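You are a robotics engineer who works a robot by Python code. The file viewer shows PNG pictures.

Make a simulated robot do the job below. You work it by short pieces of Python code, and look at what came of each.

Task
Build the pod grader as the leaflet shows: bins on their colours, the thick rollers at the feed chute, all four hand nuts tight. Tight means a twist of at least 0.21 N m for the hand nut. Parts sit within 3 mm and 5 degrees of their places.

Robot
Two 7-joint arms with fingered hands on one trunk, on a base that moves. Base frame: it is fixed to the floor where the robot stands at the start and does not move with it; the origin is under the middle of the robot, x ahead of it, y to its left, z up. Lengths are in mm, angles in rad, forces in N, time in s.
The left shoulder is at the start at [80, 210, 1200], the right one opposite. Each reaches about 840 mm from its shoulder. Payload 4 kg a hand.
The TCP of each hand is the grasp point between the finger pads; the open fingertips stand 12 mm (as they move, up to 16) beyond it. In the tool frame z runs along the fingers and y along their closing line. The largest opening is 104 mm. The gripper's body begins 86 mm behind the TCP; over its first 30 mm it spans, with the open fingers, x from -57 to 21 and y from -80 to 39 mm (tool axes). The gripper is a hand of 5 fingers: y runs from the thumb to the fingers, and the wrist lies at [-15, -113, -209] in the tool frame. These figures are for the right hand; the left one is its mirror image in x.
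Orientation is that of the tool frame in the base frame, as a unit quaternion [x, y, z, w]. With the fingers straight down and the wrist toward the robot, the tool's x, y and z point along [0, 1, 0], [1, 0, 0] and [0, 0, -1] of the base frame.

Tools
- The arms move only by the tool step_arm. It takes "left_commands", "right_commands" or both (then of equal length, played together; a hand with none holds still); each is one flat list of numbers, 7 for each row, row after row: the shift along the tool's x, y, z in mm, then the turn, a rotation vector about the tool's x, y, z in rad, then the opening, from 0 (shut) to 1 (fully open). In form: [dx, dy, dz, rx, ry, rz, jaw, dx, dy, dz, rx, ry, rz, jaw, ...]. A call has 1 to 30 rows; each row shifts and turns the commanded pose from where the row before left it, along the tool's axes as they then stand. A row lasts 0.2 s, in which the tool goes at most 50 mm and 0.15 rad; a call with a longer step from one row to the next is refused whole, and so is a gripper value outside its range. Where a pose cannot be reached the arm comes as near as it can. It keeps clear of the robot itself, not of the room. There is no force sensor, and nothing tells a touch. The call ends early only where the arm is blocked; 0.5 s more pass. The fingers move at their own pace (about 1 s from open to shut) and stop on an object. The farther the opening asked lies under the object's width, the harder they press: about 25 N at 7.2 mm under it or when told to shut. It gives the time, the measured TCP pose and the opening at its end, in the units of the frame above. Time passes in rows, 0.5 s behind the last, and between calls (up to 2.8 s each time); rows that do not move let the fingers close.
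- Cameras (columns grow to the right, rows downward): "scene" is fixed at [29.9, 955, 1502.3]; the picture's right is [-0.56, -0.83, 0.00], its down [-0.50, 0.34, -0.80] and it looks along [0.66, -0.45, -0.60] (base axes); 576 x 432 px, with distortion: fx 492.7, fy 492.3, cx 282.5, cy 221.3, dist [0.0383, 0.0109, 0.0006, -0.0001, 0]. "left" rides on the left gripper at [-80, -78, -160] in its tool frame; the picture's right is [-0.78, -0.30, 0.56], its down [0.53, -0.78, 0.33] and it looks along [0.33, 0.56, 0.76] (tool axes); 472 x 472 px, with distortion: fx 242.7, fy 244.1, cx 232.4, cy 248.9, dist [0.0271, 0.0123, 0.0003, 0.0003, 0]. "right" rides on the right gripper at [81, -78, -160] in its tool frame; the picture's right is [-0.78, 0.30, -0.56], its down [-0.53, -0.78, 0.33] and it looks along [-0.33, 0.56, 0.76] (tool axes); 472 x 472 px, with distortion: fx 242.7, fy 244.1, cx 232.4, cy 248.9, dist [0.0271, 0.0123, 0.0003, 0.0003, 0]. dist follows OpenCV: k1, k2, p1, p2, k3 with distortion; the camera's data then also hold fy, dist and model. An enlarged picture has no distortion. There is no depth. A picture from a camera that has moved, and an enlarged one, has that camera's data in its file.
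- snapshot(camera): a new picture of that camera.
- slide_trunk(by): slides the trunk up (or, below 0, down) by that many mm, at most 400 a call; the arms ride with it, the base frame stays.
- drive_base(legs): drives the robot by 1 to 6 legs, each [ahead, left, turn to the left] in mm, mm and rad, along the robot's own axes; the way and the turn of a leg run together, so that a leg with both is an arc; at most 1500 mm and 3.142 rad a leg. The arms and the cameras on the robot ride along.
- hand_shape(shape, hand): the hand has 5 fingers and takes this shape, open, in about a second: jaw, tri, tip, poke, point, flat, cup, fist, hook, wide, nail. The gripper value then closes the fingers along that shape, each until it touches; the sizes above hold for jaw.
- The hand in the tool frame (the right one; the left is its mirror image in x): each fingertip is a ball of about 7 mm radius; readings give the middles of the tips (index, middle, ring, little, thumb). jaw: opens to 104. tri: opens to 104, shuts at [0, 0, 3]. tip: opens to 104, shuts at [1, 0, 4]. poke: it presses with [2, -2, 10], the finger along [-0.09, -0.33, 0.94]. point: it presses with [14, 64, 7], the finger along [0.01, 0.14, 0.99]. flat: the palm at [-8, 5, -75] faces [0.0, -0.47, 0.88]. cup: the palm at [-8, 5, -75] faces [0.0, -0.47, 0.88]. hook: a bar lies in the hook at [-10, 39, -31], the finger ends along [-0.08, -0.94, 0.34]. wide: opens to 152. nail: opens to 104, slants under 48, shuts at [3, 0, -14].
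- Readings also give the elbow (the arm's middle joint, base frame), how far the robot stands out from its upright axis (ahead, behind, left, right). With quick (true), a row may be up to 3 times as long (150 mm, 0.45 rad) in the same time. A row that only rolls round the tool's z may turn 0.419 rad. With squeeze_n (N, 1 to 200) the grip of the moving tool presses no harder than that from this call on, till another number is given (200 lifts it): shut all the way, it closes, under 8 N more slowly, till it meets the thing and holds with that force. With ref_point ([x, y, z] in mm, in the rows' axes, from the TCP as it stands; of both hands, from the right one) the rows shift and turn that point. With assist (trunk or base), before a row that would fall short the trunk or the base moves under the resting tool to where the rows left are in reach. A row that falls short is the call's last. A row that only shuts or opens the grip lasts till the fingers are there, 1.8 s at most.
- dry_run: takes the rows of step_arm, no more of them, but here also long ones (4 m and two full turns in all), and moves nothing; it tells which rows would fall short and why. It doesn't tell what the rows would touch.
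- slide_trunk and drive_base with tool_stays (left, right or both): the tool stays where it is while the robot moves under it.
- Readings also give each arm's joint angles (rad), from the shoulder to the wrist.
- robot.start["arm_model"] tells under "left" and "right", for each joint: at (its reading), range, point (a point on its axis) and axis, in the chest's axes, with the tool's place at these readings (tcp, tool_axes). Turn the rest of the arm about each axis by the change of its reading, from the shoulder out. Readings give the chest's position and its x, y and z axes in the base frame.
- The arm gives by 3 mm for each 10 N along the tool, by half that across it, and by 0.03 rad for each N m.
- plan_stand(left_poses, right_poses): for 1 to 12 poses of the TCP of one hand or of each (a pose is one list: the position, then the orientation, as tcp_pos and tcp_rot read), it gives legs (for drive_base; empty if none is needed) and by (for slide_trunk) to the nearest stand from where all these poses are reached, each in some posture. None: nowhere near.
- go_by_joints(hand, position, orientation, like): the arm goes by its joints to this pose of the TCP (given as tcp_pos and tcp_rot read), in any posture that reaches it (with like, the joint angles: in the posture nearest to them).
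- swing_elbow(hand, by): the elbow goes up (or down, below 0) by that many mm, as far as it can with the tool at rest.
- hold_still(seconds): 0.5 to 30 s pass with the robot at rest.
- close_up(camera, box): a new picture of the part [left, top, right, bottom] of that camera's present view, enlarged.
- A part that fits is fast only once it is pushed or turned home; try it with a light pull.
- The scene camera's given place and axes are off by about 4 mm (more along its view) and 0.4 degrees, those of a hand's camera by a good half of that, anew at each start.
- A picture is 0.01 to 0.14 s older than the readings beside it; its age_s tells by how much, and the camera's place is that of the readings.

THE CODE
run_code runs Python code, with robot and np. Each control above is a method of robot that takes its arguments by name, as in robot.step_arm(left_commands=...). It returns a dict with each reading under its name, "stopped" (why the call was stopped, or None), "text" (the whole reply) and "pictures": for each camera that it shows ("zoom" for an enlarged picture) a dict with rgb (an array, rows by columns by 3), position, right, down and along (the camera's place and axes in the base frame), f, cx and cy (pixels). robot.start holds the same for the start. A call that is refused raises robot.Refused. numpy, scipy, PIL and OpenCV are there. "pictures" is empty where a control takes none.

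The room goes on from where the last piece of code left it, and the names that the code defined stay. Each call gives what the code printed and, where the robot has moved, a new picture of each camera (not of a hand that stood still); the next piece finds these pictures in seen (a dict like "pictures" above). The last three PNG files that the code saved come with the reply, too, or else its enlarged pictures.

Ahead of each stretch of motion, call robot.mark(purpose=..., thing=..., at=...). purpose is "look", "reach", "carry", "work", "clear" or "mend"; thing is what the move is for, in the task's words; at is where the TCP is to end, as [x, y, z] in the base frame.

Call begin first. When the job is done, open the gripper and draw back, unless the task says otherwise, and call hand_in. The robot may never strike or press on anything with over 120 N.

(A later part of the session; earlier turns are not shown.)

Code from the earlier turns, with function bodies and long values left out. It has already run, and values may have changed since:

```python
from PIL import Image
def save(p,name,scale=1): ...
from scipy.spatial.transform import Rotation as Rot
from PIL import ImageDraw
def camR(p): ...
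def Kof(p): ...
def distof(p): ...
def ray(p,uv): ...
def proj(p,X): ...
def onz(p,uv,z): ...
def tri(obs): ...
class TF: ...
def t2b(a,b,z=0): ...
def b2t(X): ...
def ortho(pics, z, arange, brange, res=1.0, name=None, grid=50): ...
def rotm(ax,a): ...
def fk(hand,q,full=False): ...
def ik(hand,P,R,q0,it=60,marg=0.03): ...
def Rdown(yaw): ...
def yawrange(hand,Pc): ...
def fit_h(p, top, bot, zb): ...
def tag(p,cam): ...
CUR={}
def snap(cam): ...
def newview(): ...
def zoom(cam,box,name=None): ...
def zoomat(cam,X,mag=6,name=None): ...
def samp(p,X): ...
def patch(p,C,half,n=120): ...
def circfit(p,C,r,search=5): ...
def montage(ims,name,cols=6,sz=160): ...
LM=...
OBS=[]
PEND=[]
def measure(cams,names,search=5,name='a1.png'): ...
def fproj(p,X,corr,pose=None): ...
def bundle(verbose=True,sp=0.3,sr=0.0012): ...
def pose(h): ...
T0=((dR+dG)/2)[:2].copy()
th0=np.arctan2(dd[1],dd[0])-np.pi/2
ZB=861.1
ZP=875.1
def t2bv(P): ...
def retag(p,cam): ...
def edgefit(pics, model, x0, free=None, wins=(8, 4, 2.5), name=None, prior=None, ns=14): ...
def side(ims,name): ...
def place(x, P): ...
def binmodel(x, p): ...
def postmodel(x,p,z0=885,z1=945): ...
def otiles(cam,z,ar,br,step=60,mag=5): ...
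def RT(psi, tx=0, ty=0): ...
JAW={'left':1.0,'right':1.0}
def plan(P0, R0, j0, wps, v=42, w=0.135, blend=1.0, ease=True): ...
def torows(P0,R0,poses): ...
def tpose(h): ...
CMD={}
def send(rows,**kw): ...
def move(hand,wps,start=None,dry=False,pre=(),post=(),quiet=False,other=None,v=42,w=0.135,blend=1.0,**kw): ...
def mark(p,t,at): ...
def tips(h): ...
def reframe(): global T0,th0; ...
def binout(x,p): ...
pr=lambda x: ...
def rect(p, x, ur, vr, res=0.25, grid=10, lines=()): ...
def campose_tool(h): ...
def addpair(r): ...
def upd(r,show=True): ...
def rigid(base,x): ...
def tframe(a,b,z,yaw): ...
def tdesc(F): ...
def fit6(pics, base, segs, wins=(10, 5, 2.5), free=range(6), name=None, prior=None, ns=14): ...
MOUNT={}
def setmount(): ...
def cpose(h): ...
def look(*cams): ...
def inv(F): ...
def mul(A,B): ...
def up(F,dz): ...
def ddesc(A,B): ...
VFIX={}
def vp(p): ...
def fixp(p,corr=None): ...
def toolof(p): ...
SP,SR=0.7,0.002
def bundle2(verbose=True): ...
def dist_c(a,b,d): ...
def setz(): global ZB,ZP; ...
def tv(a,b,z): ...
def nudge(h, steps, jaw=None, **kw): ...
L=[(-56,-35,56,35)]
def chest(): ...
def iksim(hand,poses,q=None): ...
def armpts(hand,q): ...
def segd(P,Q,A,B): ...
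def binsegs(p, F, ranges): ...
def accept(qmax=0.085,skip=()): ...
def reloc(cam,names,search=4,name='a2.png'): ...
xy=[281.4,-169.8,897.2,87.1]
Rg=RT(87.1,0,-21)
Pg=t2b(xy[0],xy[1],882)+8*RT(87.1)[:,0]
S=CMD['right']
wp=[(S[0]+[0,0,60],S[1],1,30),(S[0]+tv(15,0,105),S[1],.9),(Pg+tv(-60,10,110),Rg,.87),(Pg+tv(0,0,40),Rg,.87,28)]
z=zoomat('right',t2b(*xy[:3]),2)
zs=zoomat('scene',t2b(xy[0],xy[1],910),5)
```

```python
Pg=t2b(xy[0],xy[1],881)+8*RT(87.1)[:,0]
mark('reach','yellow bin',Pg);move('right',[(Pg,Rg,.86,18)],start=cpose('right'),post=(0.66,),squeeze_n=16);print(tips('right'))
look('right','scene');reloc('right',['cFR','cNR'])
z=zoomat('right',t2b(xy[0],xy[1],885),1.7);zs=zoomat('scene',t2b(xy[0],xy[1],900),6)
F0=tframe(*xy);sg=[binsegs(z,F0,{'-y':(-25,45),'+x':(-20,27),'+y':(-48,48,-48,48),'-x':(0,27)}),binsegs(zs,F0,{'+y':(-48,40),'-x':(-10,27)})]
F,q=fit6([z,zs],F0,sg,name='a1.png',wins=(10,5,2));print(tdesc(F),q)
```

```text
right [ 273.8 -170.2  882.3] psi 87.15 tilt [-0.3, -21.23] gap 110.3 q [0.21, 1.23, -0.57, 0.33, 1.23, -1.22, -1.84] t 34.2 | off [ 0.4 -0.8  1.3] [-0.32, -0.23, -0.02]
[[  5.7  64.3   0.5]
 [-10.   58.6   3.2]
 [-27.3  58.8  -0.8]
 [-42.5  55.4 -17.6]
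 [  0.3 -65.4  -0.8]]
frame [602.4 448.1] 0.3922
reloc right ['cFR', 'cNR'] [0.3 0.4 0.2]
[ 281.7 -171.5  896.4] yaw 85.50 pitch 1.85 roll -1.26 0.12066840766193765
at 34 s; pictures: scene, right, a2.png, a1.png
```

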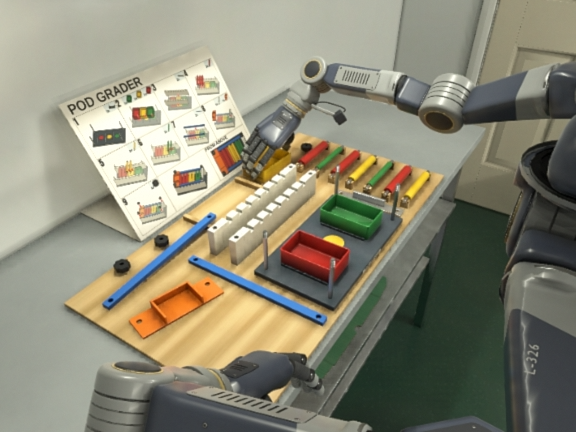

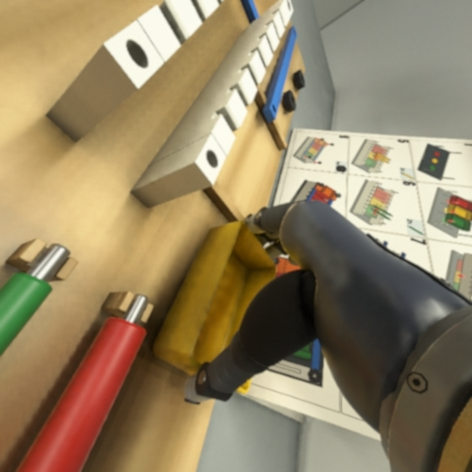

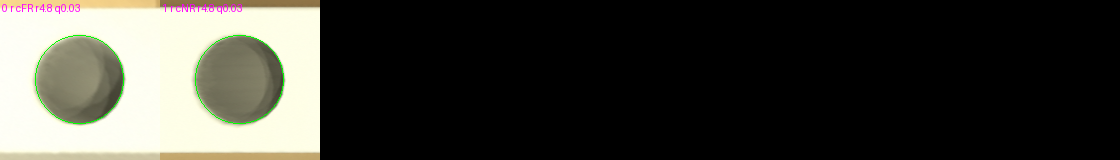

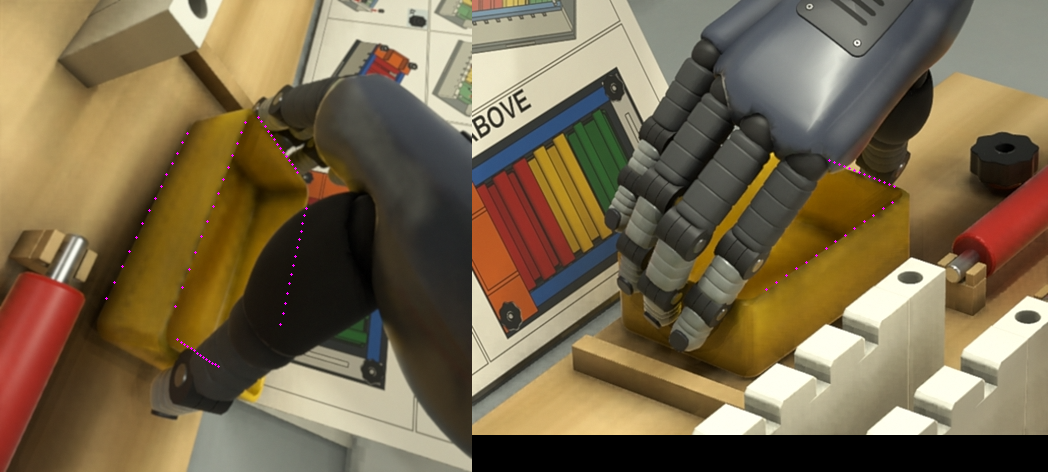

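```python
F=tframe(281.6,-171,897,86.3);S=cpose('right');G=mul(inv(S),F);Tg=mul(tframe(0,0,ZP+36,0),inv(G))
wp=[(S[0]+tv(-3,0,45),S[1],.66,25),(S[0]+tv(-25,5,105),S[1],.66),(t2b(130,-50,1006),RT(40,0,-21),.66),(up(Tg,100)[0]+tv(15,0,0),Tg[1],.66),(up(Tg,70)[0],Tg[1],.66,28),(up(Tg,44)[0],Tg[1],.66,18)]
move('right',wp,start=S,dry=True)
mark('carry','yellow bin',Tg[0]);move('right',wp,start=S);look('right','scene');print(tips('right'))
reloc('right',['pFL','pNL','pFR','pNR','cNL','cFL','b1F'])
Fb=mul(cpose('right'),G);z=zoomat('right',Fb[0]-[0,0,12],1.7);zs=zoomat('scene',Fb[0]-[0,0,12],6)
sg=[binsegs(z,Fb,{'+x':(0,27),'+y':(-48,48,-48,48),'-x':(14,27)}),binsegs(zs,Fb,{'+y':(-48,48,-48,48),'-x':(10,27,10,27),'-y':(-20,30),'+x':(10,27)})]
F,q=fit6([z,zs],Fb,sg,name='a1.png',wins=(10,5,2));print(tdesc(Fb));print(tdesc(F),q)
```

```text
right 19 rows: every row is in reach
right fingertips at the last pose, as now bent (base frame): [[655.0, 486.0, 937.0], [657.0, 468.0, 940.0], [663.0, 455.0, 950.0], [662.0, 446.0, 972.0], [538.0, 430.0, 940.0]]
right [ -1.7   7.1 939. ] psi 1.15 tilt [0.16, -21.45] gap 105.2 q [-0.0, 1.4, -1.62, 1.66, 0.74, -1.89, 1.43] t 39.3 | off [-1.7  0.4 -1.3] [0.18, -0.04, -0.25]
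[[  6.8  65.3  -0.5]
 [-11.6  57.8   4.3]
 [-27.4  58.    1. ]
 [-42.5  55.4 -17.6]
 [ -1.  -67.7  -1.9]]
frame [602.5 448.2] 0.3921
reloc right ['pFL', 'pNR', 'cFL', 'b1F'] [-0.5 -0.7 -0.4]
[ -1.6   0.  954.6] yaw 0.09 pitch 0.50 roll -0.21
[ -0.6   1.9 954. ] yaw -0.91 pitch 2.13 roll -4.20 0.10586867388604358
at 39 s; pictures: scene, right, a2.png, a1.png
```

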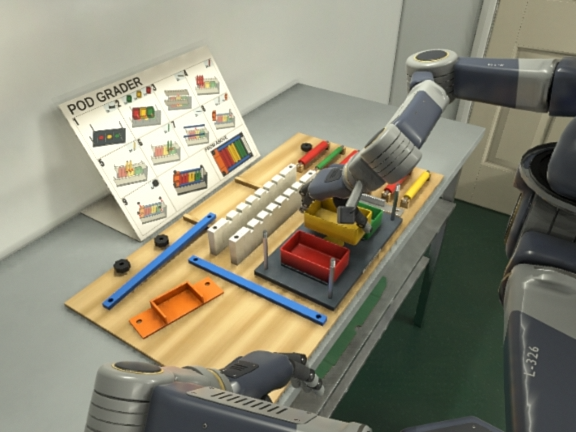

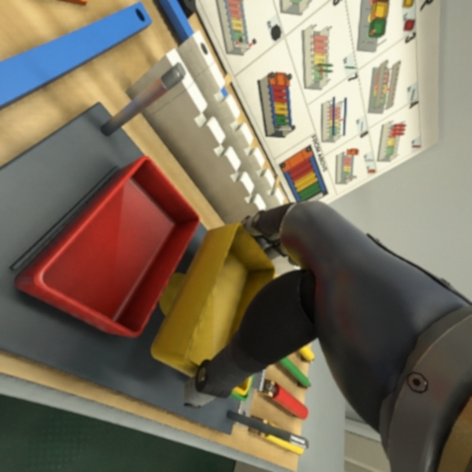

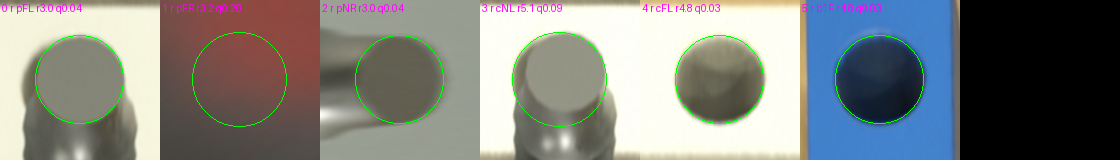

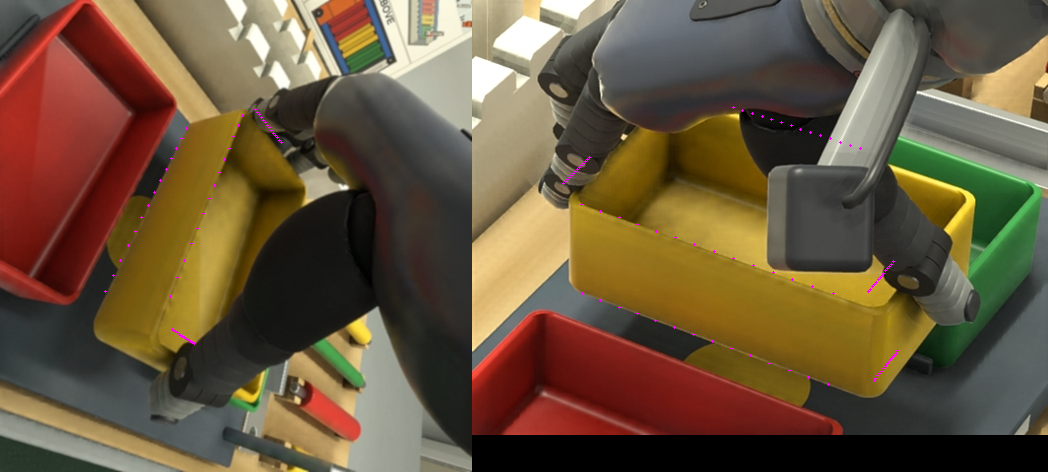

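```python
F0=(F[0]+F[1]@[-6,0,0],F[1])
sg=[binsegs(z,F0,{'+x':(-25,5),'+y':(-48,48,-48,48),'-x':(14,27)}),binsegs(zs,F0,{'+y':(-48,48,-48,48),'-x':(15,27,0,27),'-y':(-49,-38),'+x':(-15,10)})+[[(-53.4,-28,0),(-53.4,-8,0)]]]
F,q=fit6([z,zs],F0,sg,name='a1.png',wins=(12,8,4,2));print(tdesc(F),q)
for p,s in zip((z,zs),sg):
    f,q=fit6([p],F,[s],wins=(3,2));print(tdesc(f),q)
```

```text
[ -4.4  -0.8 950.9] yaw 1.24 pitch 0.16 roll -2.69 0.09753705237480889
[ -5.1   0.2 952.1] yaw 0.44 pitch 1.08 roll -3.51 0.08008315384049661
[ -2.5  -4.9 947.9] yaw 1.31 pitch -0.36 roll -3.02 0.08484694020330703
at 39 s; pictures: a1.png
```

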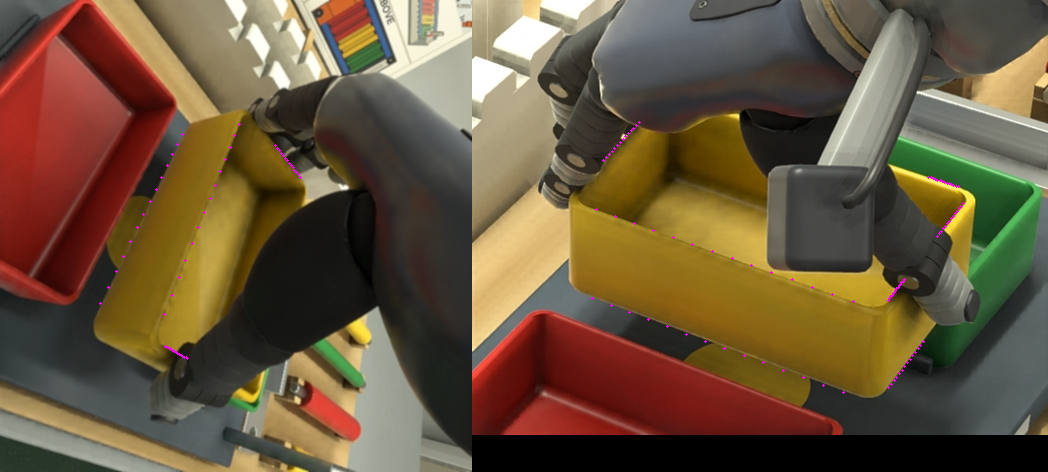

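```python
def cornerseg(p,F,sx,sy,r=6.0,zr=(-30,-4)):
    o=F[1].T@(fixp(p)['position']-F[0]);c=np.array([sx*(55.8-r),sy*(35-r),0]);d=(c-o)*[1,1,0];d/=np.linalg.norm(d);n=np.array([-d[1],d[0],0])
    if n@[sx,sy,0]<0:n=-n
    return [c+n*r+[0,0,zr[0]],c+n*r+[0,0,zr[1]]]
snap('left');measure(['left'],['pFL','pNL','cNL','cFL','b1F','b1N'],search=4,name='a2.png');print(accept());bundle2(0)
zl=zoomat('left',F[0]-[0,0,12],6)
sg=[binsegs(z,F,{'+x':(-25,5),'+y':(-48,48,-48,48),'-x':(14,27)})+[cornerseg(z,F,1,1),cornerseg(z,F,-1,1)],
    binsegs(zs,F,{'+y':(-48,48,-48,48),'-x':(15,27,0,27),'-y':(-49,-38)})+[[(-53.4,-28,0),(-53.4,-8,0)],cornerseg(zs,F,1,1),cornerseg(zs,F,-1,-1,zr=(-20,-4))]]
F,q=fit6([z,zs],F,sg,name='a1.png',wins=(14,10,6,3,2));print(tdesc(F),q)
for p,s in zip((z,zs),sg):
    f,q=fit6([p],F,[s],wins=(3,2));print(tdesc(f),q)
def overlay(p,F,segs):
    im=Image.fromarray(p['rgb'].astype(np.uint8));dr=ImageDraw.Draw(im)
    for a,b in segs:
        X=np.linspace(a,b,12)@F[1].T+F[0]
        for u,v in proj(fixp(p),X): dr.ellipse([u-1,v-1,u+1,v+1],fill=(255,0,255))
    return im
overlay(zl,F,binsegs(zl,F,{'+y':(-48,48,-48,48),'-x':(-27,27,-27,27),'-y':(-48,48),'+x':(-27,27)})).save('a3.png')
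```

```text
['pNL', 'b1F']
frame [602.5 448.2] 0.3921
[ -4.8  -0.1 951.4] yaw 0.96 pitch 0.52 roll -2.58 0.1315058264623896
[ -4.2  -0.9 950.4] yaw 1.59 pitch 0.05 roll -2.55 0.13617337062610066
[ -3.4  -3.2 949.3] yaw 0.95 pitch -0.22 roll -2.99 0.12054153232261498
at 39 s; pictures: a2.png, a1.png, a3.png
```

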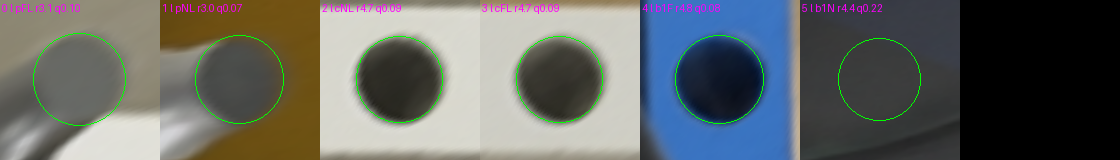

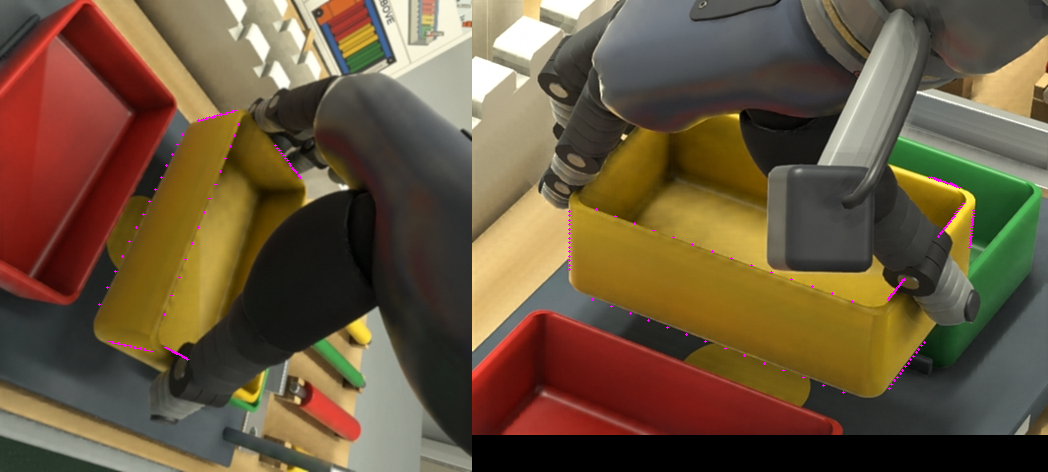

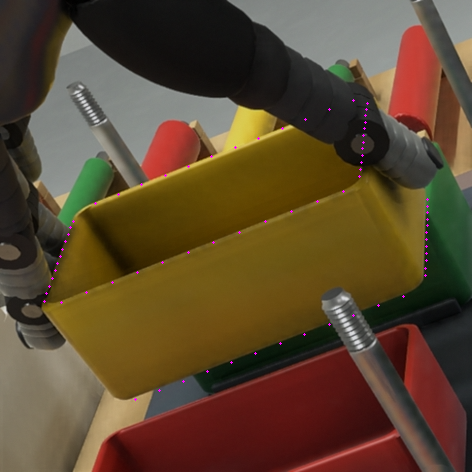

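```python
def cylsil(o,A,B,r,side):
    A=np.array(A,float);B=np.array(B,float);ax=(B-A)/np.linalg.norm(B-A);d=A-o;d-=ax*(d@ax);D=np.linalg.norm(d);d/=D;n=np.cross(ax,d)
    if n@np.array(side,float)<0:n=-n
    n=n*np.sqrt(1-(r/D)**2)-d*r/D;return [A+n*r,B+n*r]
NV={'+x':(1,0,0),'-x':(-1,0,0),'+y':(0,1,0),'-y':(0,-1,0)}
def binsil(o,spec,sh):
    L,W,H,rb,rc=sh;out=[]
    for kind,s,lo,hi in spec:
        if kind=='c':
            c=np.array([s[0]*(L/2-rc),s[1]*(W/2-rc),0]);out.append(cylsil(o,c+[0,0,lo],c+[0,0,hi],rc,(s[0],s[1],0)));continue
        n=np.array(NV[s],float);t=np.array([abs(n[1]),abs(n[0]),0]);h=L/2 if n[0] else W/2
        if kind=='t': c=n*(h-1.25)+[0,0,-1.25];out.append(cylsil(o,c+t*lo,c+t*hi,1.25,(0,0,1)))
        else: c=n*(h-rb)+[0,0,rb-H];out.append(cylsil(o,c+t*lo,c+t*hi,rb,(0,0,-1)))
    return out
BSH=[112,70,36,4,6]
def fitbin(pics,F0,specs,freeshape=False,wins=(8,4,2),name=None):
    ids={id(p['rgb']):s for p,s in zip(pics,specs)}
    def model(x,p):
        P,R=rigid(F0,x);return np.array(binsil(R.T@(p['position']-P),ids[id(p['rgb'])],x[6:]))@R.T+P
    x,q=edgefit(pics,model,np.r_[np.zeros(6),BSH],free=list(range(11 if freeshape else 6)),wins=wins,name=name,prior=lambda x:(x[6:]-BSH)/[2,2,2,4,4])
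    return rigid(F0,x),x[6:],q
sp_r=[('t','+x',-25,0),('t','+y',-48,48),('b','+y',-48,48),('t','-x',14,27),('c',(1,1),-30,-4),('c',(-1,1),-30,-4)]
sp_s=[('t','+y',-48,48),('b','+y',-48,48),('b','-x',0,27),('t','-y',-49,-38),('t','-x',-28,-8),('c',(1,1),-30,-4),('c',(-1,-1),-20,-4)]
sp_l=[('t','+y',-48,48),('b','+y',-25,48),('t','-y',-20,48),('t','+x',-27,27),('b','-x',-15,27),('c',(1,1),-30,-4)]
F,sh,q=fitbin([z,zs,zl],F,[sp_r,sp_s,sp_l],True,name='a1.png');print(tdesc(F),sh,q)
F2,sh2,q=fitbin([z,zs],F,[sp_r,sp_s],True);print(tdesc(F2),sh2,q)
for f in(F,F2): print('bottom',b2t(f[0]+f[1]@[50,0,-36]),b2t(f[0]+f[1]@[-50,0,-36]))
```

```text
[ -5.2   0.5 952.3] yaw 0.91 pitch 0.43 roll -2.39 [110.7  69.7  35.4   1.3   5. ] 0.07569762181674228
[ -5.5   1.2 952.8] yaw 0.61 pitch 0.82 roll -2.49 [110.7  69.3  36.1   2.4   4.9] 0.057458321245215827
bottom [ 44.5  -0.2 915.9] [-55.5  -1.8 916.7]
bottom [ 44.    0.2 916.1] [-56.   -0.9 917.6]
at 39 s; pictures: a1.png
```

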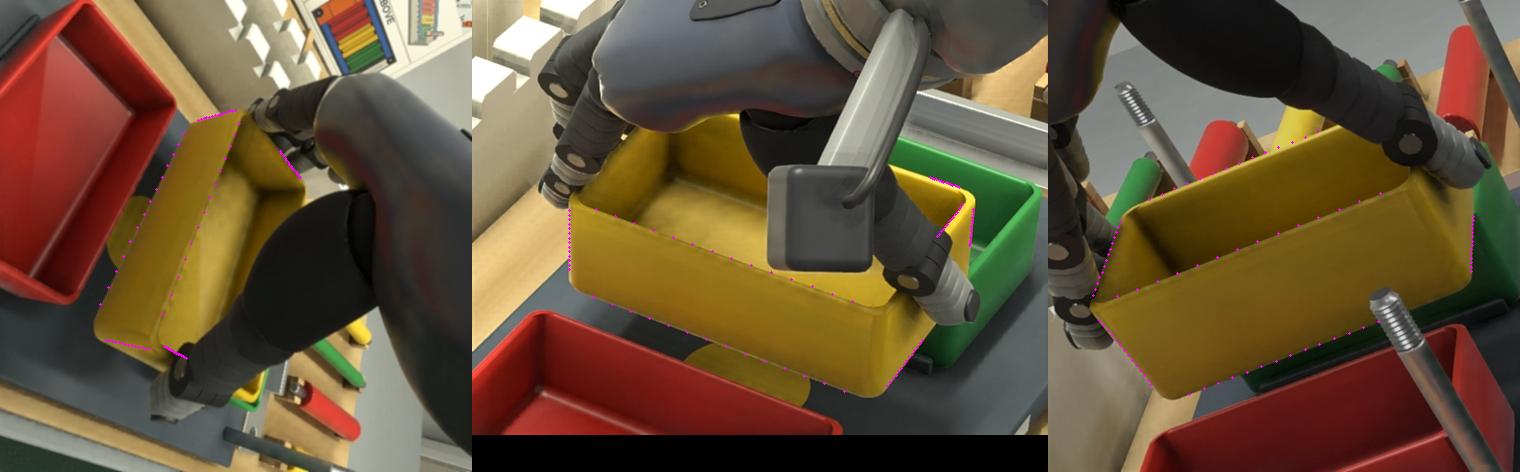

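```python
BSH=[110.5,69.7,36,2,5]
F,sh,q=fitbin([z,zs,zl],F,[sp_r,sp_s,sp_l],wins=(3,2));print(tdesc(F),q)
S=cpose('right');G=mul(inv(S),F);Tg=mul(tframe(0,0,ZP+36,0),inv(G));print(ddesc(Tg,S))
mark('carry','yellow bin',Tg[0]);move('right',[(up(Tg,38)[0],Tg[1],.66,7),(up(Tg,7)[0],Tg[1],.66,12)],start=S,blend=0);look()
reloc('right',['pFL','pNL','pNR','cNL','cFL','b1F']);print(ddesc(cpose('right'),CMD['right']))
measure(['left'],['pFL','pNL','cNL','cFL','b1F'],search=4,name='a3.png');print(accept(0.1));bundle2(0)
Fb=mul(cpose('right'),G);z=zoomat('right',Fb[0]-[0,0,5],1.7);zs=zoomat('scene',Fb[0]-[0,0,5],6);zl=zoomat('left',Fb[0]-[0,0,5],6)
sp_r2=[('t','+x',-25,0),('t','+y',-48,48),('t','-x',14,27)]
sp_s2=[('t','+y',-48,48),('b','-x',0,27),('t','-y',-49,-38),('t','-x',-28,-8),('c',(-1,-1),-20,-4)]
sp_l2=[('t','+y',-48,48),('t','-y',-20,48),('t','+x',-27,27),('b','-x',-15,27)]
F,sh,q=fitbin([z,zs,zl],Fb,[sp_r2,sp_s2,sp_l2],name='a1.png',wins=(5,3,2));print(tdesc(Fb));print(tdesc(F),q)
```

```text
[ -5.3   0.5 952.3] yaw 1.06 pitch 0.33 roll -2.33 0.08415985087727809
(array([  5.5,  -0.1, -40.9]), [2.34, -0.31, -1.06])
right [  5.4   6.8 905.6] psi -0.34 tilt [-0.24, -19.13] gap 104.8 q [0.02, 1.34, -1.68, 1.64, 0.68, -1.8, 1.48] t 40.6 | off [ 1.6  0.2 -0.2] [-0.21, 0.14, 0.31]
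frame [602.5 448.2] 0.3921
reloc right ['pFL', 'pNR', 'cFL'] [ 0.2 -0.2  0.3]
(array([ 1.6, -0.2, -0.1]), [0.1, -0.08, -0.27])
['pNL', 'cNL', 'b1F']
frame [602.5 448.2] 0.3921
[  1.5  -0.2 918. ] yaw -0.27 pitch -0.08 roll 0.10
[  0.6  -0.3 917.7] yaw -1.08 pitch 0.15 roll 0.40 0.07432956748621815
at 41 s; pictures: scene, right, a2.png, a3.png, a1.png
```

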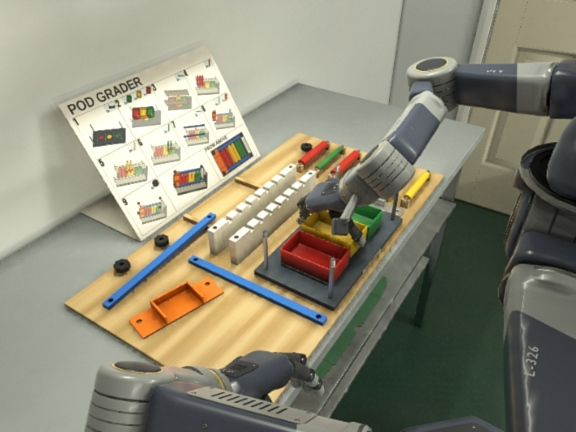

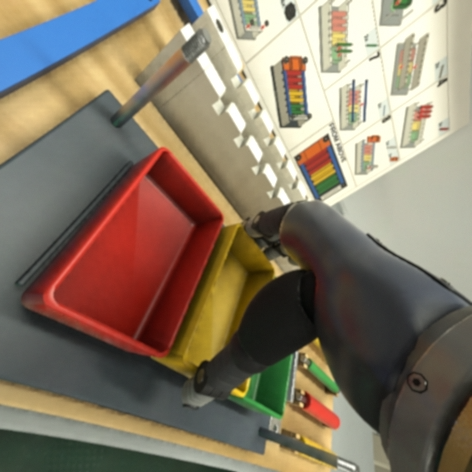

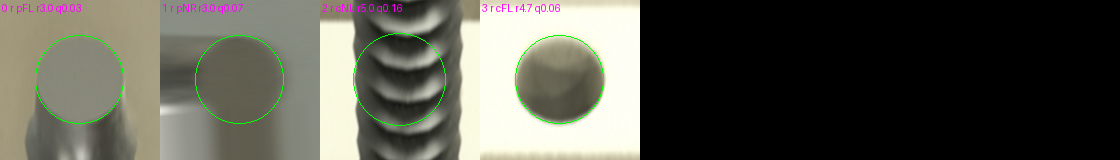

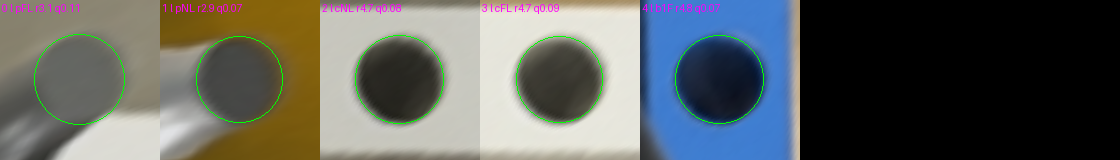

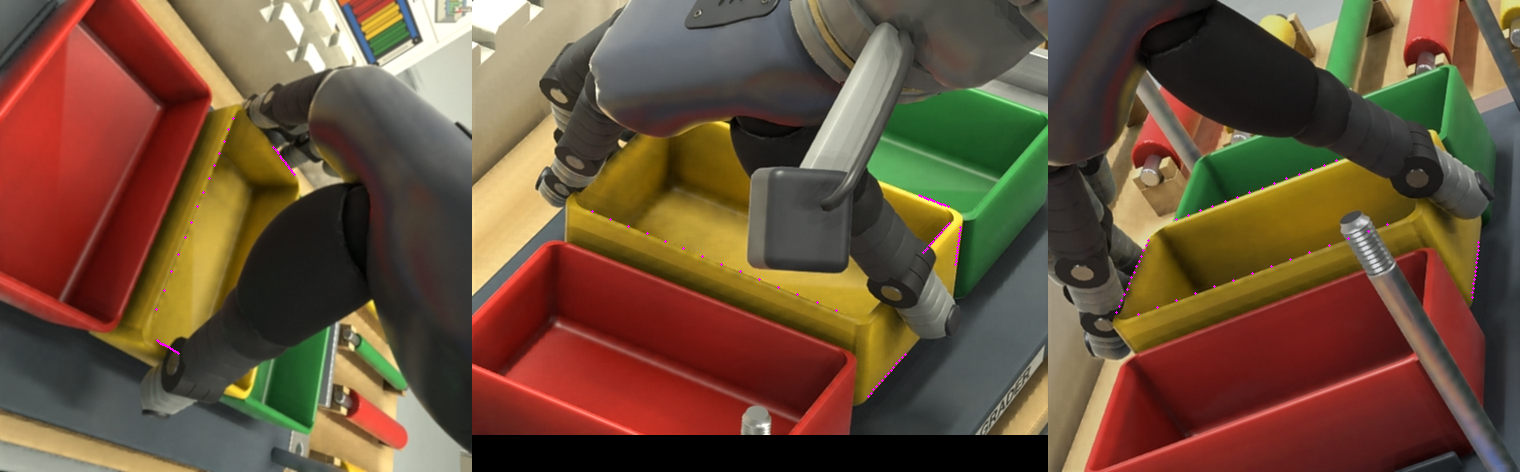

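```python
mark('carry','yellow bin',Tg[0]);nudge('right',[(-.7,.1,-1,0.85),(0,0,-3.5,0),(0,0,-3.2,0)]);look()
reloc('right',['pFL','pNR','cFL']);measure(['left'],['pFL','pNL','cNL','cFL','b1F'],search=4,name='a3.png');print(accept(0.1));bundle2(0)
Fb=mul(cpose('right'),G);z=zoomat('right',Fb[0]-[0,0,5],1.7);zs=zoomat('scene',Fb[0]-[0,0,5],6);zl=zoomat('left',Fb[0]-[0,0,5],6)
F,sh,q=fitbin([z,zs,zl],Fb,[sp_r2,sp_s2,sp_l2],name='a1.png',wins=(6,3,2));print(tdesc(Fb));print(tdesc(F),q)
```

```text
right [  4.9   7.  899.5] psi 0.39 tilt [-0.31, -19.0] gap 105.2 q [0.02, 1.32, -1.69, 1.63, 0.66, -1.78, 1.47] t 41.7 | off [1.8 0.3 1.4]
frame [602.5 448.3] 0.3922
reloc right ['pFL', 'cFL'] [ 0.4 -0.7  0.1]
['pNL', 'cNL', 'b1F']
frame [602.5 448.3] 0.3922
[  0.9   0.2 911.3] yaw 0.52 pitch -0.18 roll 0.00
[  0.8   0.1 910.5] yaw -0.07 pitch -0.01 roll 0.03 0.10440978278297422
at 42 s; pictures: scene, right, a2.png, a3.png, a1.png
```

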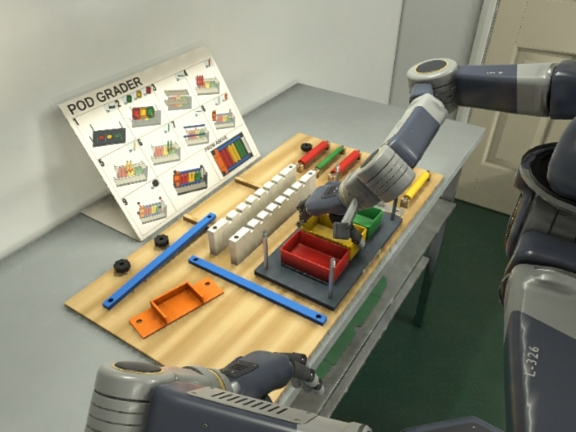

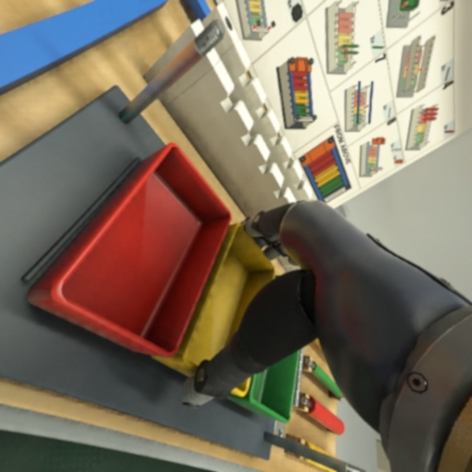

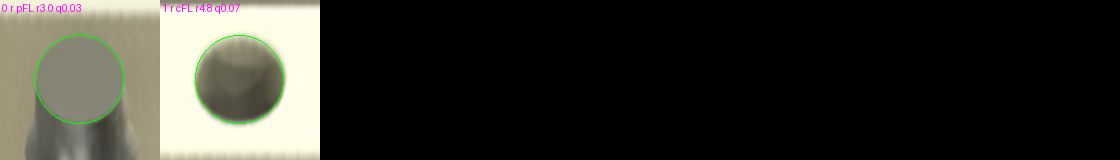

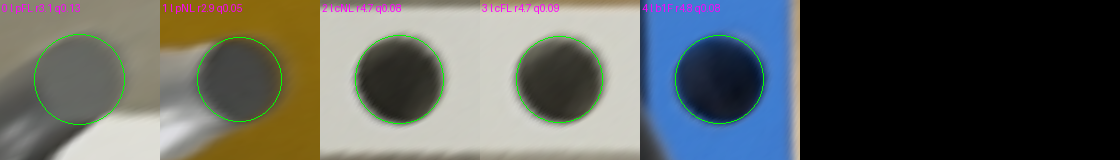

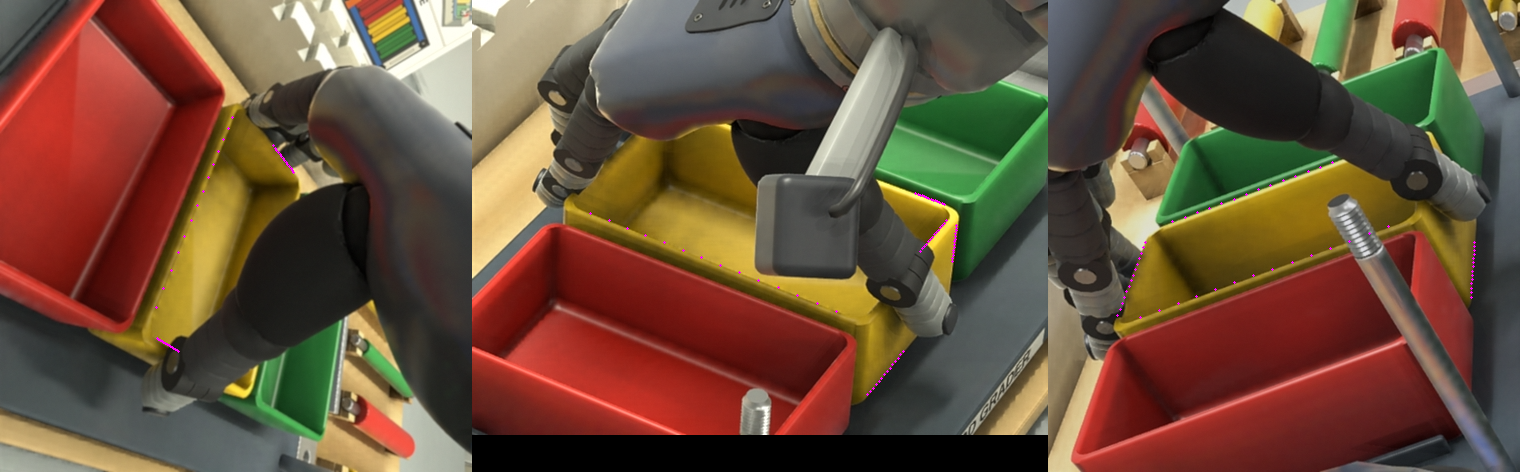

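```python
for n in('cNL','cNR','cFL','cFR'): print(n,b2t(LM[n][0]))
setz()
def wj(g): return g/152.
S=CMD['right'];cN=(LM['cNL'][0]+LM['cNR'][0])/2
Rg=RT(1.2,0,-6);Pg=cN+tv(0,10,-9.5)
wp=[(S[0]+[0,0,45],S[1],.9,25),(S[0]+tv(50,0,72),RT(1,0,-12),.6),(Pg+tv(-10,0,55),Rg,wj(42)),(Pg+[0,0,28],Rg,wj(38),20)]
move('right',wp,start=S,pre=(.9,),dry=True)
mark('clear','yellow bin',S[0]+[0,0,45]);send({'right':[[0]*6+[.9]]})
mark('reach','side comb',Pg);move('right',wp,start=S);print(tips('right'));look('right','scene')
reloc('right',['pFL','cNL','cFL','b1F','b2R']);print(ddesc(cpose('right'),CMD['right']))
zs=zoomat('scene',Pg+[0,0,40],4);zb3=zoomat('scene',t2b(0,0,905),3.5);side([zs,zb3],'a1.png')
```

```text
cNL [134.9 135.  919.5]
cNR [ 135.1 -135.   919.5]
cFL [187.  135.  919.5]
cFR [ 187.  -135.   919.5]
ZB 859.5 ZP 873.5 dots 874.0 posts 963.0
right 9 rows: every row is in reach
right fingertips at the last pose, as now bent (base frame): [[781.0, 542.0, 938.0], [781.0, 523.0, 936.0], [788.0, 508.0, 941.0], [790.0, 495.0, 961.0], [661.0, 483.0, 940.0]]
right [135.9  11.8 940.3] psi 0.87 tilt [-0.31, -5.69] gap 38.3 q [0.14, 1.37, -1.51, 1.33, 0.72, -1.41, 1.18] t 46.0 | off [0.9 1.8 2.3] [-0.28, 0.31, 0.33]
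[[  5.5  25.8   4.3]
 [-10.5  26.3   3.9]
 [-27.4  27.3  -0.3]
 [-41.9  29.1 -11.6]
 [  0.1 -27.2   3. ]]
frame [602.5 448.3] 0.3923
reloc right ['cNL', 'cFL', 'b1F', 'b2R'] [ 0.5 -0.6  0.3]
(array([1.5, 1.2, 1.4]), [0.09, -0.24, -0.28])
at 46 s; pictures: scene, right, a2.png, a1.png
```

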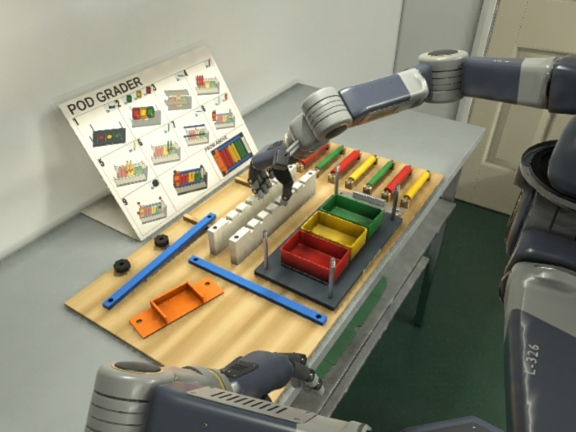

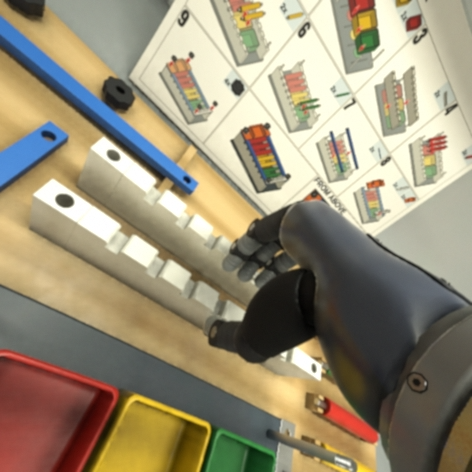

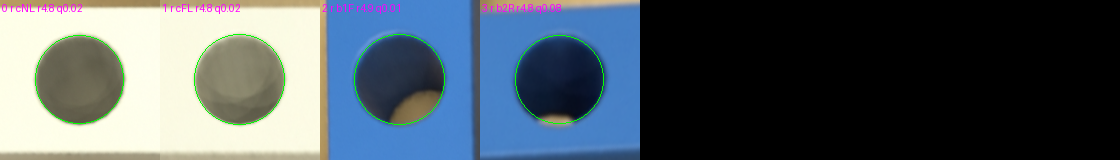

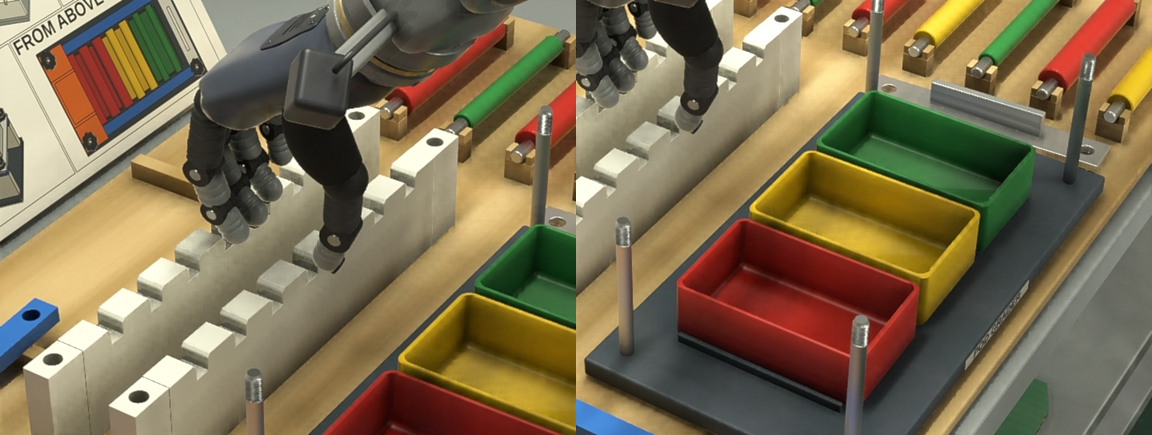

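```python
def bundle2(verbose=True):
    global ZP,ZB
    V=bundle(verbose,SP,SR);vs=sorted({(o['p']['cam'],o['p']['view']) for o in OBS if o['p']['cam']!='scene'})
    for k,v in zip(vs,V):
        VFIX[k]=v
        if verbose>1: print(k,v[:3],np.degrees(v[3:]).round(2).tolist())
    for c in CUR: CUR[c]=fixp(CUR[c])
    global T0,th0
    P=np.array([LM[n][0][:2] for n in('pFL','pFR','pNL','pNR')]);T0=P.mean(0);d=(P[0]+P[2]-P[1]-P[3]);th0=np.arctan2(d[1],d[0])-np.pi/2
    ZB=LM['cNL'][0][2]-60;ZP=ZB+14
setmount();bundle2(1);print(MOUNT['right'][0],MOUNT['left'][0],ZB)
cN=(LM['cNL'][0]+LM['cNR'][0])/2;Pg=cN+tv(0,10,-9.5)
mark('reach','side comb',Pg);move('right',[(Pg,Rg,wj(34),16)],start=cpose('right'),post=(0,),squeeze_n=25);print(tips('right'));look('right','scene')
reloc('right',['pFL','cFL','b1F','b2R']);print(ddesc(cpose('right'),CMD['right']))
measure(['right','scene'],['cNL','cNR'],search=5,name='a3.png');print([(o['p']['cam'],o['nm'],b2t(o['c']),round(o['q'],2)) for o in PEND]);PEND.clear()
zs=zoomat('scene',Pg+[0,0,15],6);z=zoomat('right',Pg,3);side([zs,z],'a1.png')
```

```text
scene [-0.1 -0.3  2.9] [0.19, 0.1, -0.15]
left [1.  1.2 3.5] [0.04, -0.05, -0.11]
right [0.9 1.3 0.5] [-0.11, 0.13, 0.07]
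res rms 0.05 max 0.15 pFL left pose 1.77 0.0022
[  80.1  -77.7 -159.5] [ -80.1  -77.9 -159.9] 859.5641030431425
right [133.3  10.3 907.7] psi 1.63 tilt [-0.24, -5.85] gap 8.8 q [0.14, 1.33, -1.56, 1.32, 0.69, -1.36, 1.2] t 48.3 | off [-1.7  0.3 -2.3] [-0.29, 0.15, -0.43]
[[  5.2  12.4   4.2]
 [-11.1  12.    4.3]
 [-27.7  11.    1.7]
 [-42.4   8.6 -11.9]
 [  0.7 -13.    3.4]]
reloc right ['cFL', 'b1F', 'b2R'] [ 0.3 -0.7  1.2]
(array([-0.1,  0.4, -1.8]), [0.0, -0.15, 0.35])
[('right', 'cNL', array([134.8, 135. , 919.5]), np.float64(0.01)), ('right', 'cNR', array([ 130.6, -132.9,  919.5]), np.float64(0.23)), ('scene', 'cNL', array([134.8, 135. , 919.5]), np.float64(0.04)), ('scene', 'cNR', array([ 133.9, -134.9,  919.5]), np.float64(0.04))]
at 48 s; pictures: scene, right, a2.png, a3.png, a1.png
```

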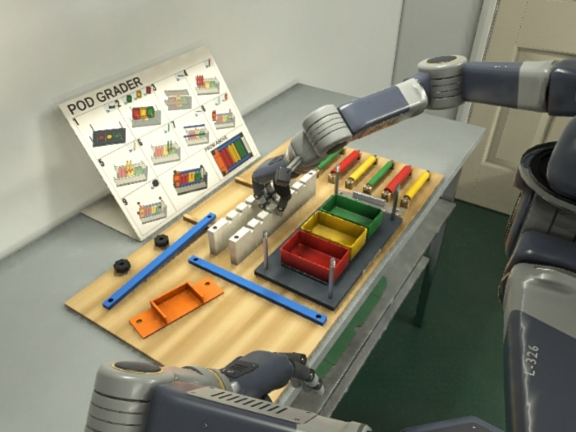

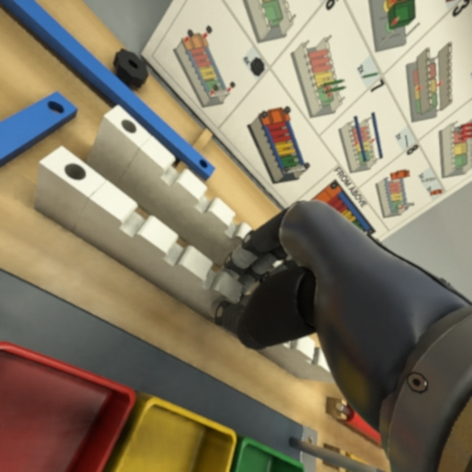

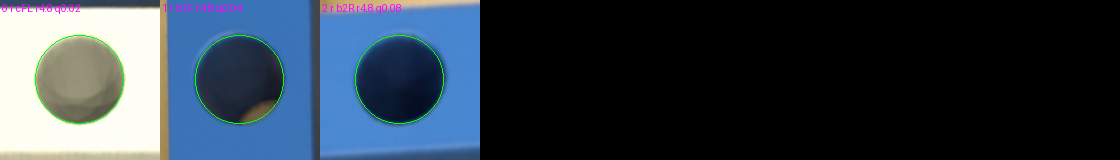

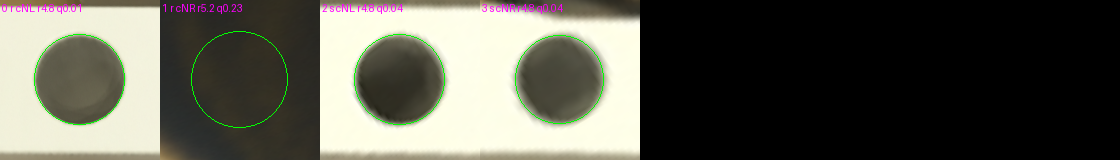

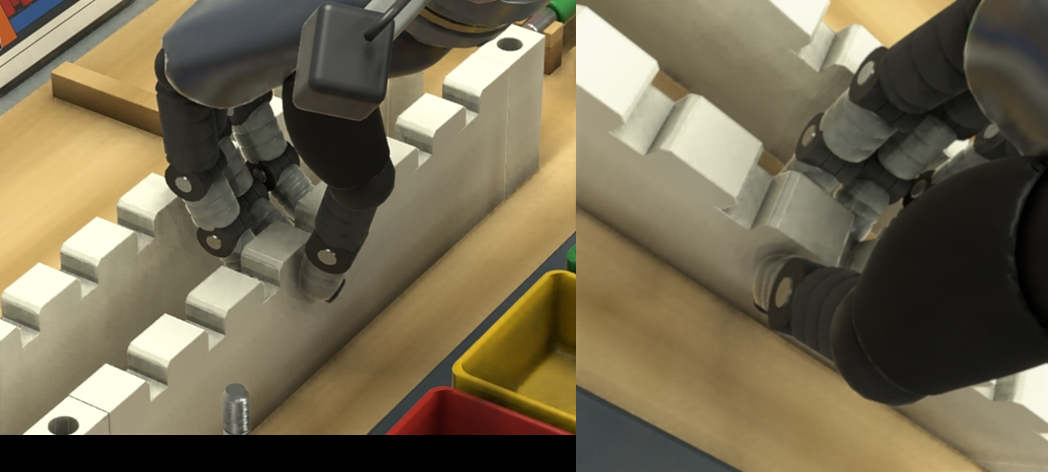

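```python
def seg(a,b,n):
    a=np.array(a,float);b=np.array(b,float);d=(b-a)/np.linalg.norm(b-a)*.05
    return [[p-d,p+d] for p in np.linspace(a,b,n)]
def circ(c,r,n=20):
    return [[np.array(c)+r*np.array([np.cos(t+e),np.sin(t+e),0]) for e in(-.01,.01)] for t in np.linspace(0,2*np.pi,n,endpoint=False)]
F=tframe(134.35,0,ZB+60,-0.19);S=cpose('right');G=mul(inv(S),F);Tg=mul(tframe(-68,0,ZP+60,0),inv(G));ZT=LM['pFL'][0][2];H=ZT-ZP
wp=[(S[0]+[0,0,60],S[1],0,25),(S[0]+tv(-5,0,122),S[1],0,35),(up(Tg,H+20)[0]+tv(10,0,0),Tg[1],0,35),(up(Tg,H+6)[0],Tg[1],0,12)]
move('right',wp,start=S,dry=True)
mark('carry','side comb',Tg[0]);move('right',wp,start=S);look();print(tips('right'))
reloc('right',['pFL','pFR','cFL','b1F','b1N','b2R','chR']);print(ddesc(cpose('right'),CMD['right']))
Fb=mul(cpose('right'),G);print(tdesc(Fb))
def allcomb():
    return [[(sx*8,-148,z),(sx*8,148,z)] for sx in(-1,1) for z in(0,-60)]+[[(sx*8,sy*148,0),(sx*8,sy*148,-60)] for sx in(-1,1) for sy in(-1,1)]
ps=[zoomat('right',Fb[0]+Fb[1]@[0,115,-30],2.5),zoomat('scene',Fb[0]+Fb[1]@[0,120,-30],6),zoomat('scene',Fb[0]+Fb[1]@[0,-120,-30],6),zoomat('left',Fb[0]+Fb[1]@[0,60,-30],3)]
side([overlay(p,Fb,allcomb()) for p in ps],'a1.png')
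```

```text
right 12 rows: every row is in reach
right fingertips at the last pose, as now bent (base frame): [[545.0, 441.0, 1014.0], [551.0, 427.0, 1016.0], [557.0, 411.0, 1021.0], [559.0, 398.0, 1035.0], [523.0, 427.0, 1016.0]]
right [ -67.5   10.4 1017.5] psi 1.12 tilt [-0.17, -5.91] gap 7.9 q [0.12, 1.75, -1.57, 2.01, 1.13, -1.76, 1.79] t 51.1 | off [-0.   0.  -0.2] [0.04, 0.09, 0.6]
[[  5.5  13.6   4.6]
 [-11.9  11.2   3.2]
 [-28.7   8.9  -0.1]
 [-42.4   8.6 -11.9]
 [  1.  -13.3   1.5]]
reloc right ['pFL', 'cFL', 'b1F', 'chR'] [-0.2 -0.1  0. ]
(array([0.9, 0.4, 0.3]), [0.09, 0.07, -0.58])
[ -67.3    0.4 1029.2] yaw -0.58 pitch 0.07 roll 0.08
at 51 s; pictures: scene, right, a2.png, a1.png
```

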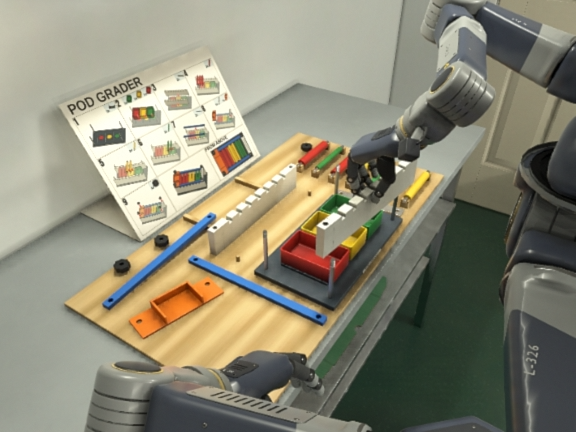

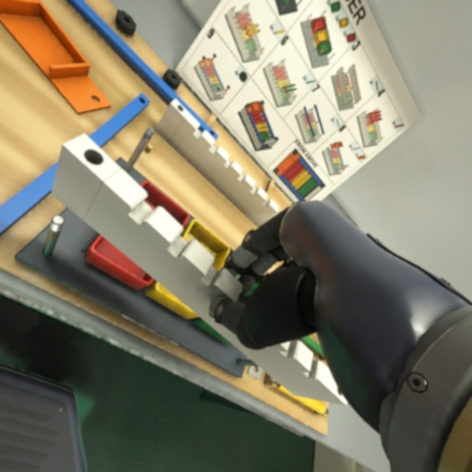

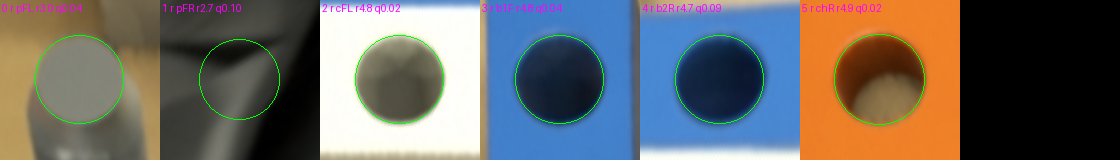

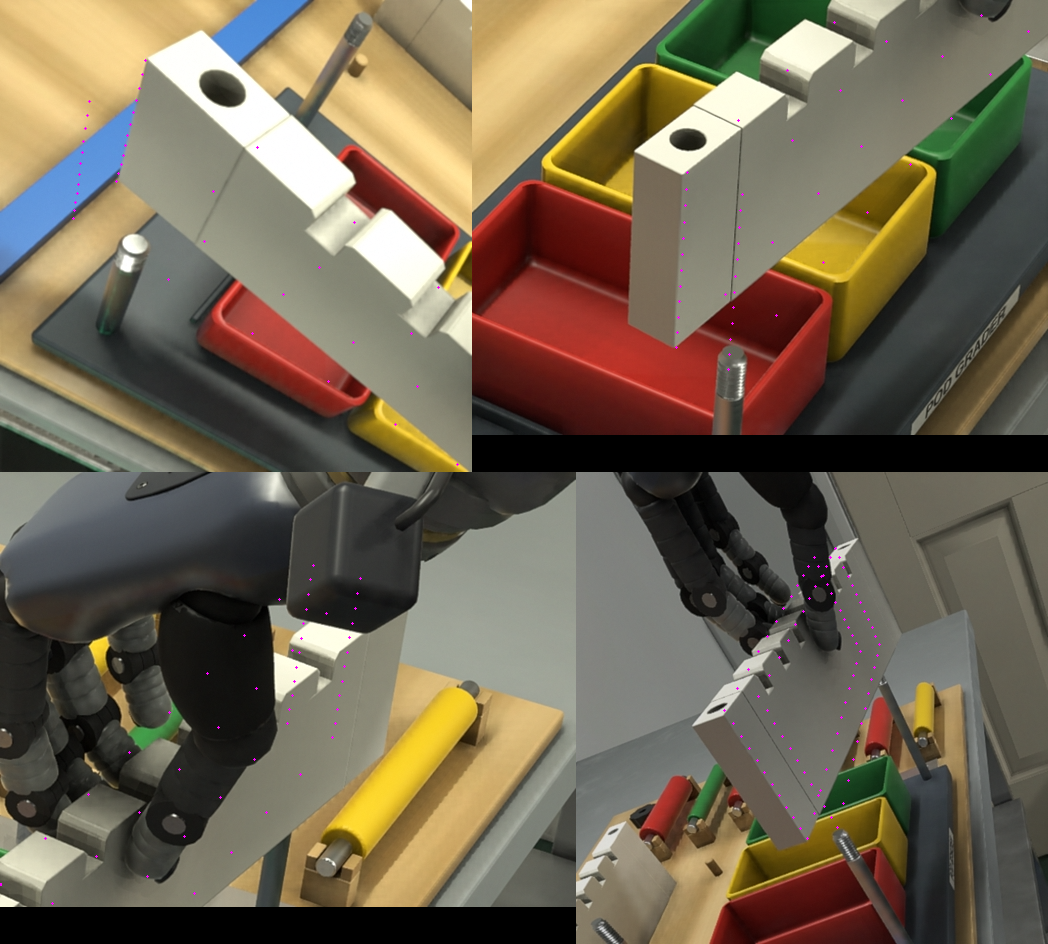

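```python
measure(['left'],['pFL','pNL','cFL','b1F'],search=4,name='a3.png');print(accept(0.1));bundle2(0)
ps=[fixp(p) for p in ps]
hl=tri([(ps[0],(222,89)),(ps[1],(215,139)),(ps[3],(142,237))]);print(b2t(hl[0]),hl[1])
cb=tri([(ps[0],(118,179)),(ps[1],(203,345)),(ps[3],(234,367))]);print(b2t(cb[0]),cb[1])
rb=tri([(ps[2],(385,279)),(ps[3],(321,165))]);print(b2t(rb[0]),rb[1])
pts=np.array([[0,135,0],[-8,148,-60],[-8,-148,-60]],float);X=np.array([hl[0],cb[0],rb[0]])
Rm=Rot.align_vectors(X-X.mean(0),pts-pts.mean(0))[0].as_matrix();F0=(X.mean(0)-Rm@pts.mean(0),Rm);print(tdesc(F0))
ps=[zoomat('right',F0[0]+F0[1]@[0,105,-30],2.5),zoomat('scene',F0[0]+F0[1]@[0,110,-30],6),zoomat('scene',F0[0]+F0[1]@[0,-110,-30],6),zoomat('left',F0[0]+F0[1]@[0,60,-30],3),zoomat('right',F0[0]+F0[1]@[0,-120,-30],5)]
side([overlay(p,F0,allcomb()) for p in ps],'a1.png')
```

```text
['pFL', 'pNL', 'cFL', 'b1F']
[ -50.4  135.1 1028.5] [0.1824164030725052, 0.3287936711962121, 0.1593664333969661]
[-57.8 148.4 970. ] [0.5644977840870168, 0.5835711244843579, 1.1413115464864116]
[ -92.3 -150.   968.8] [1.8916119458671927, 1.8916119458670302]
[ -65.9   -0.9 1029. ] yaw -6.56 pitch 1.05 roll -0.02
at 51 s; pictures: a3.png, a1.png
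```

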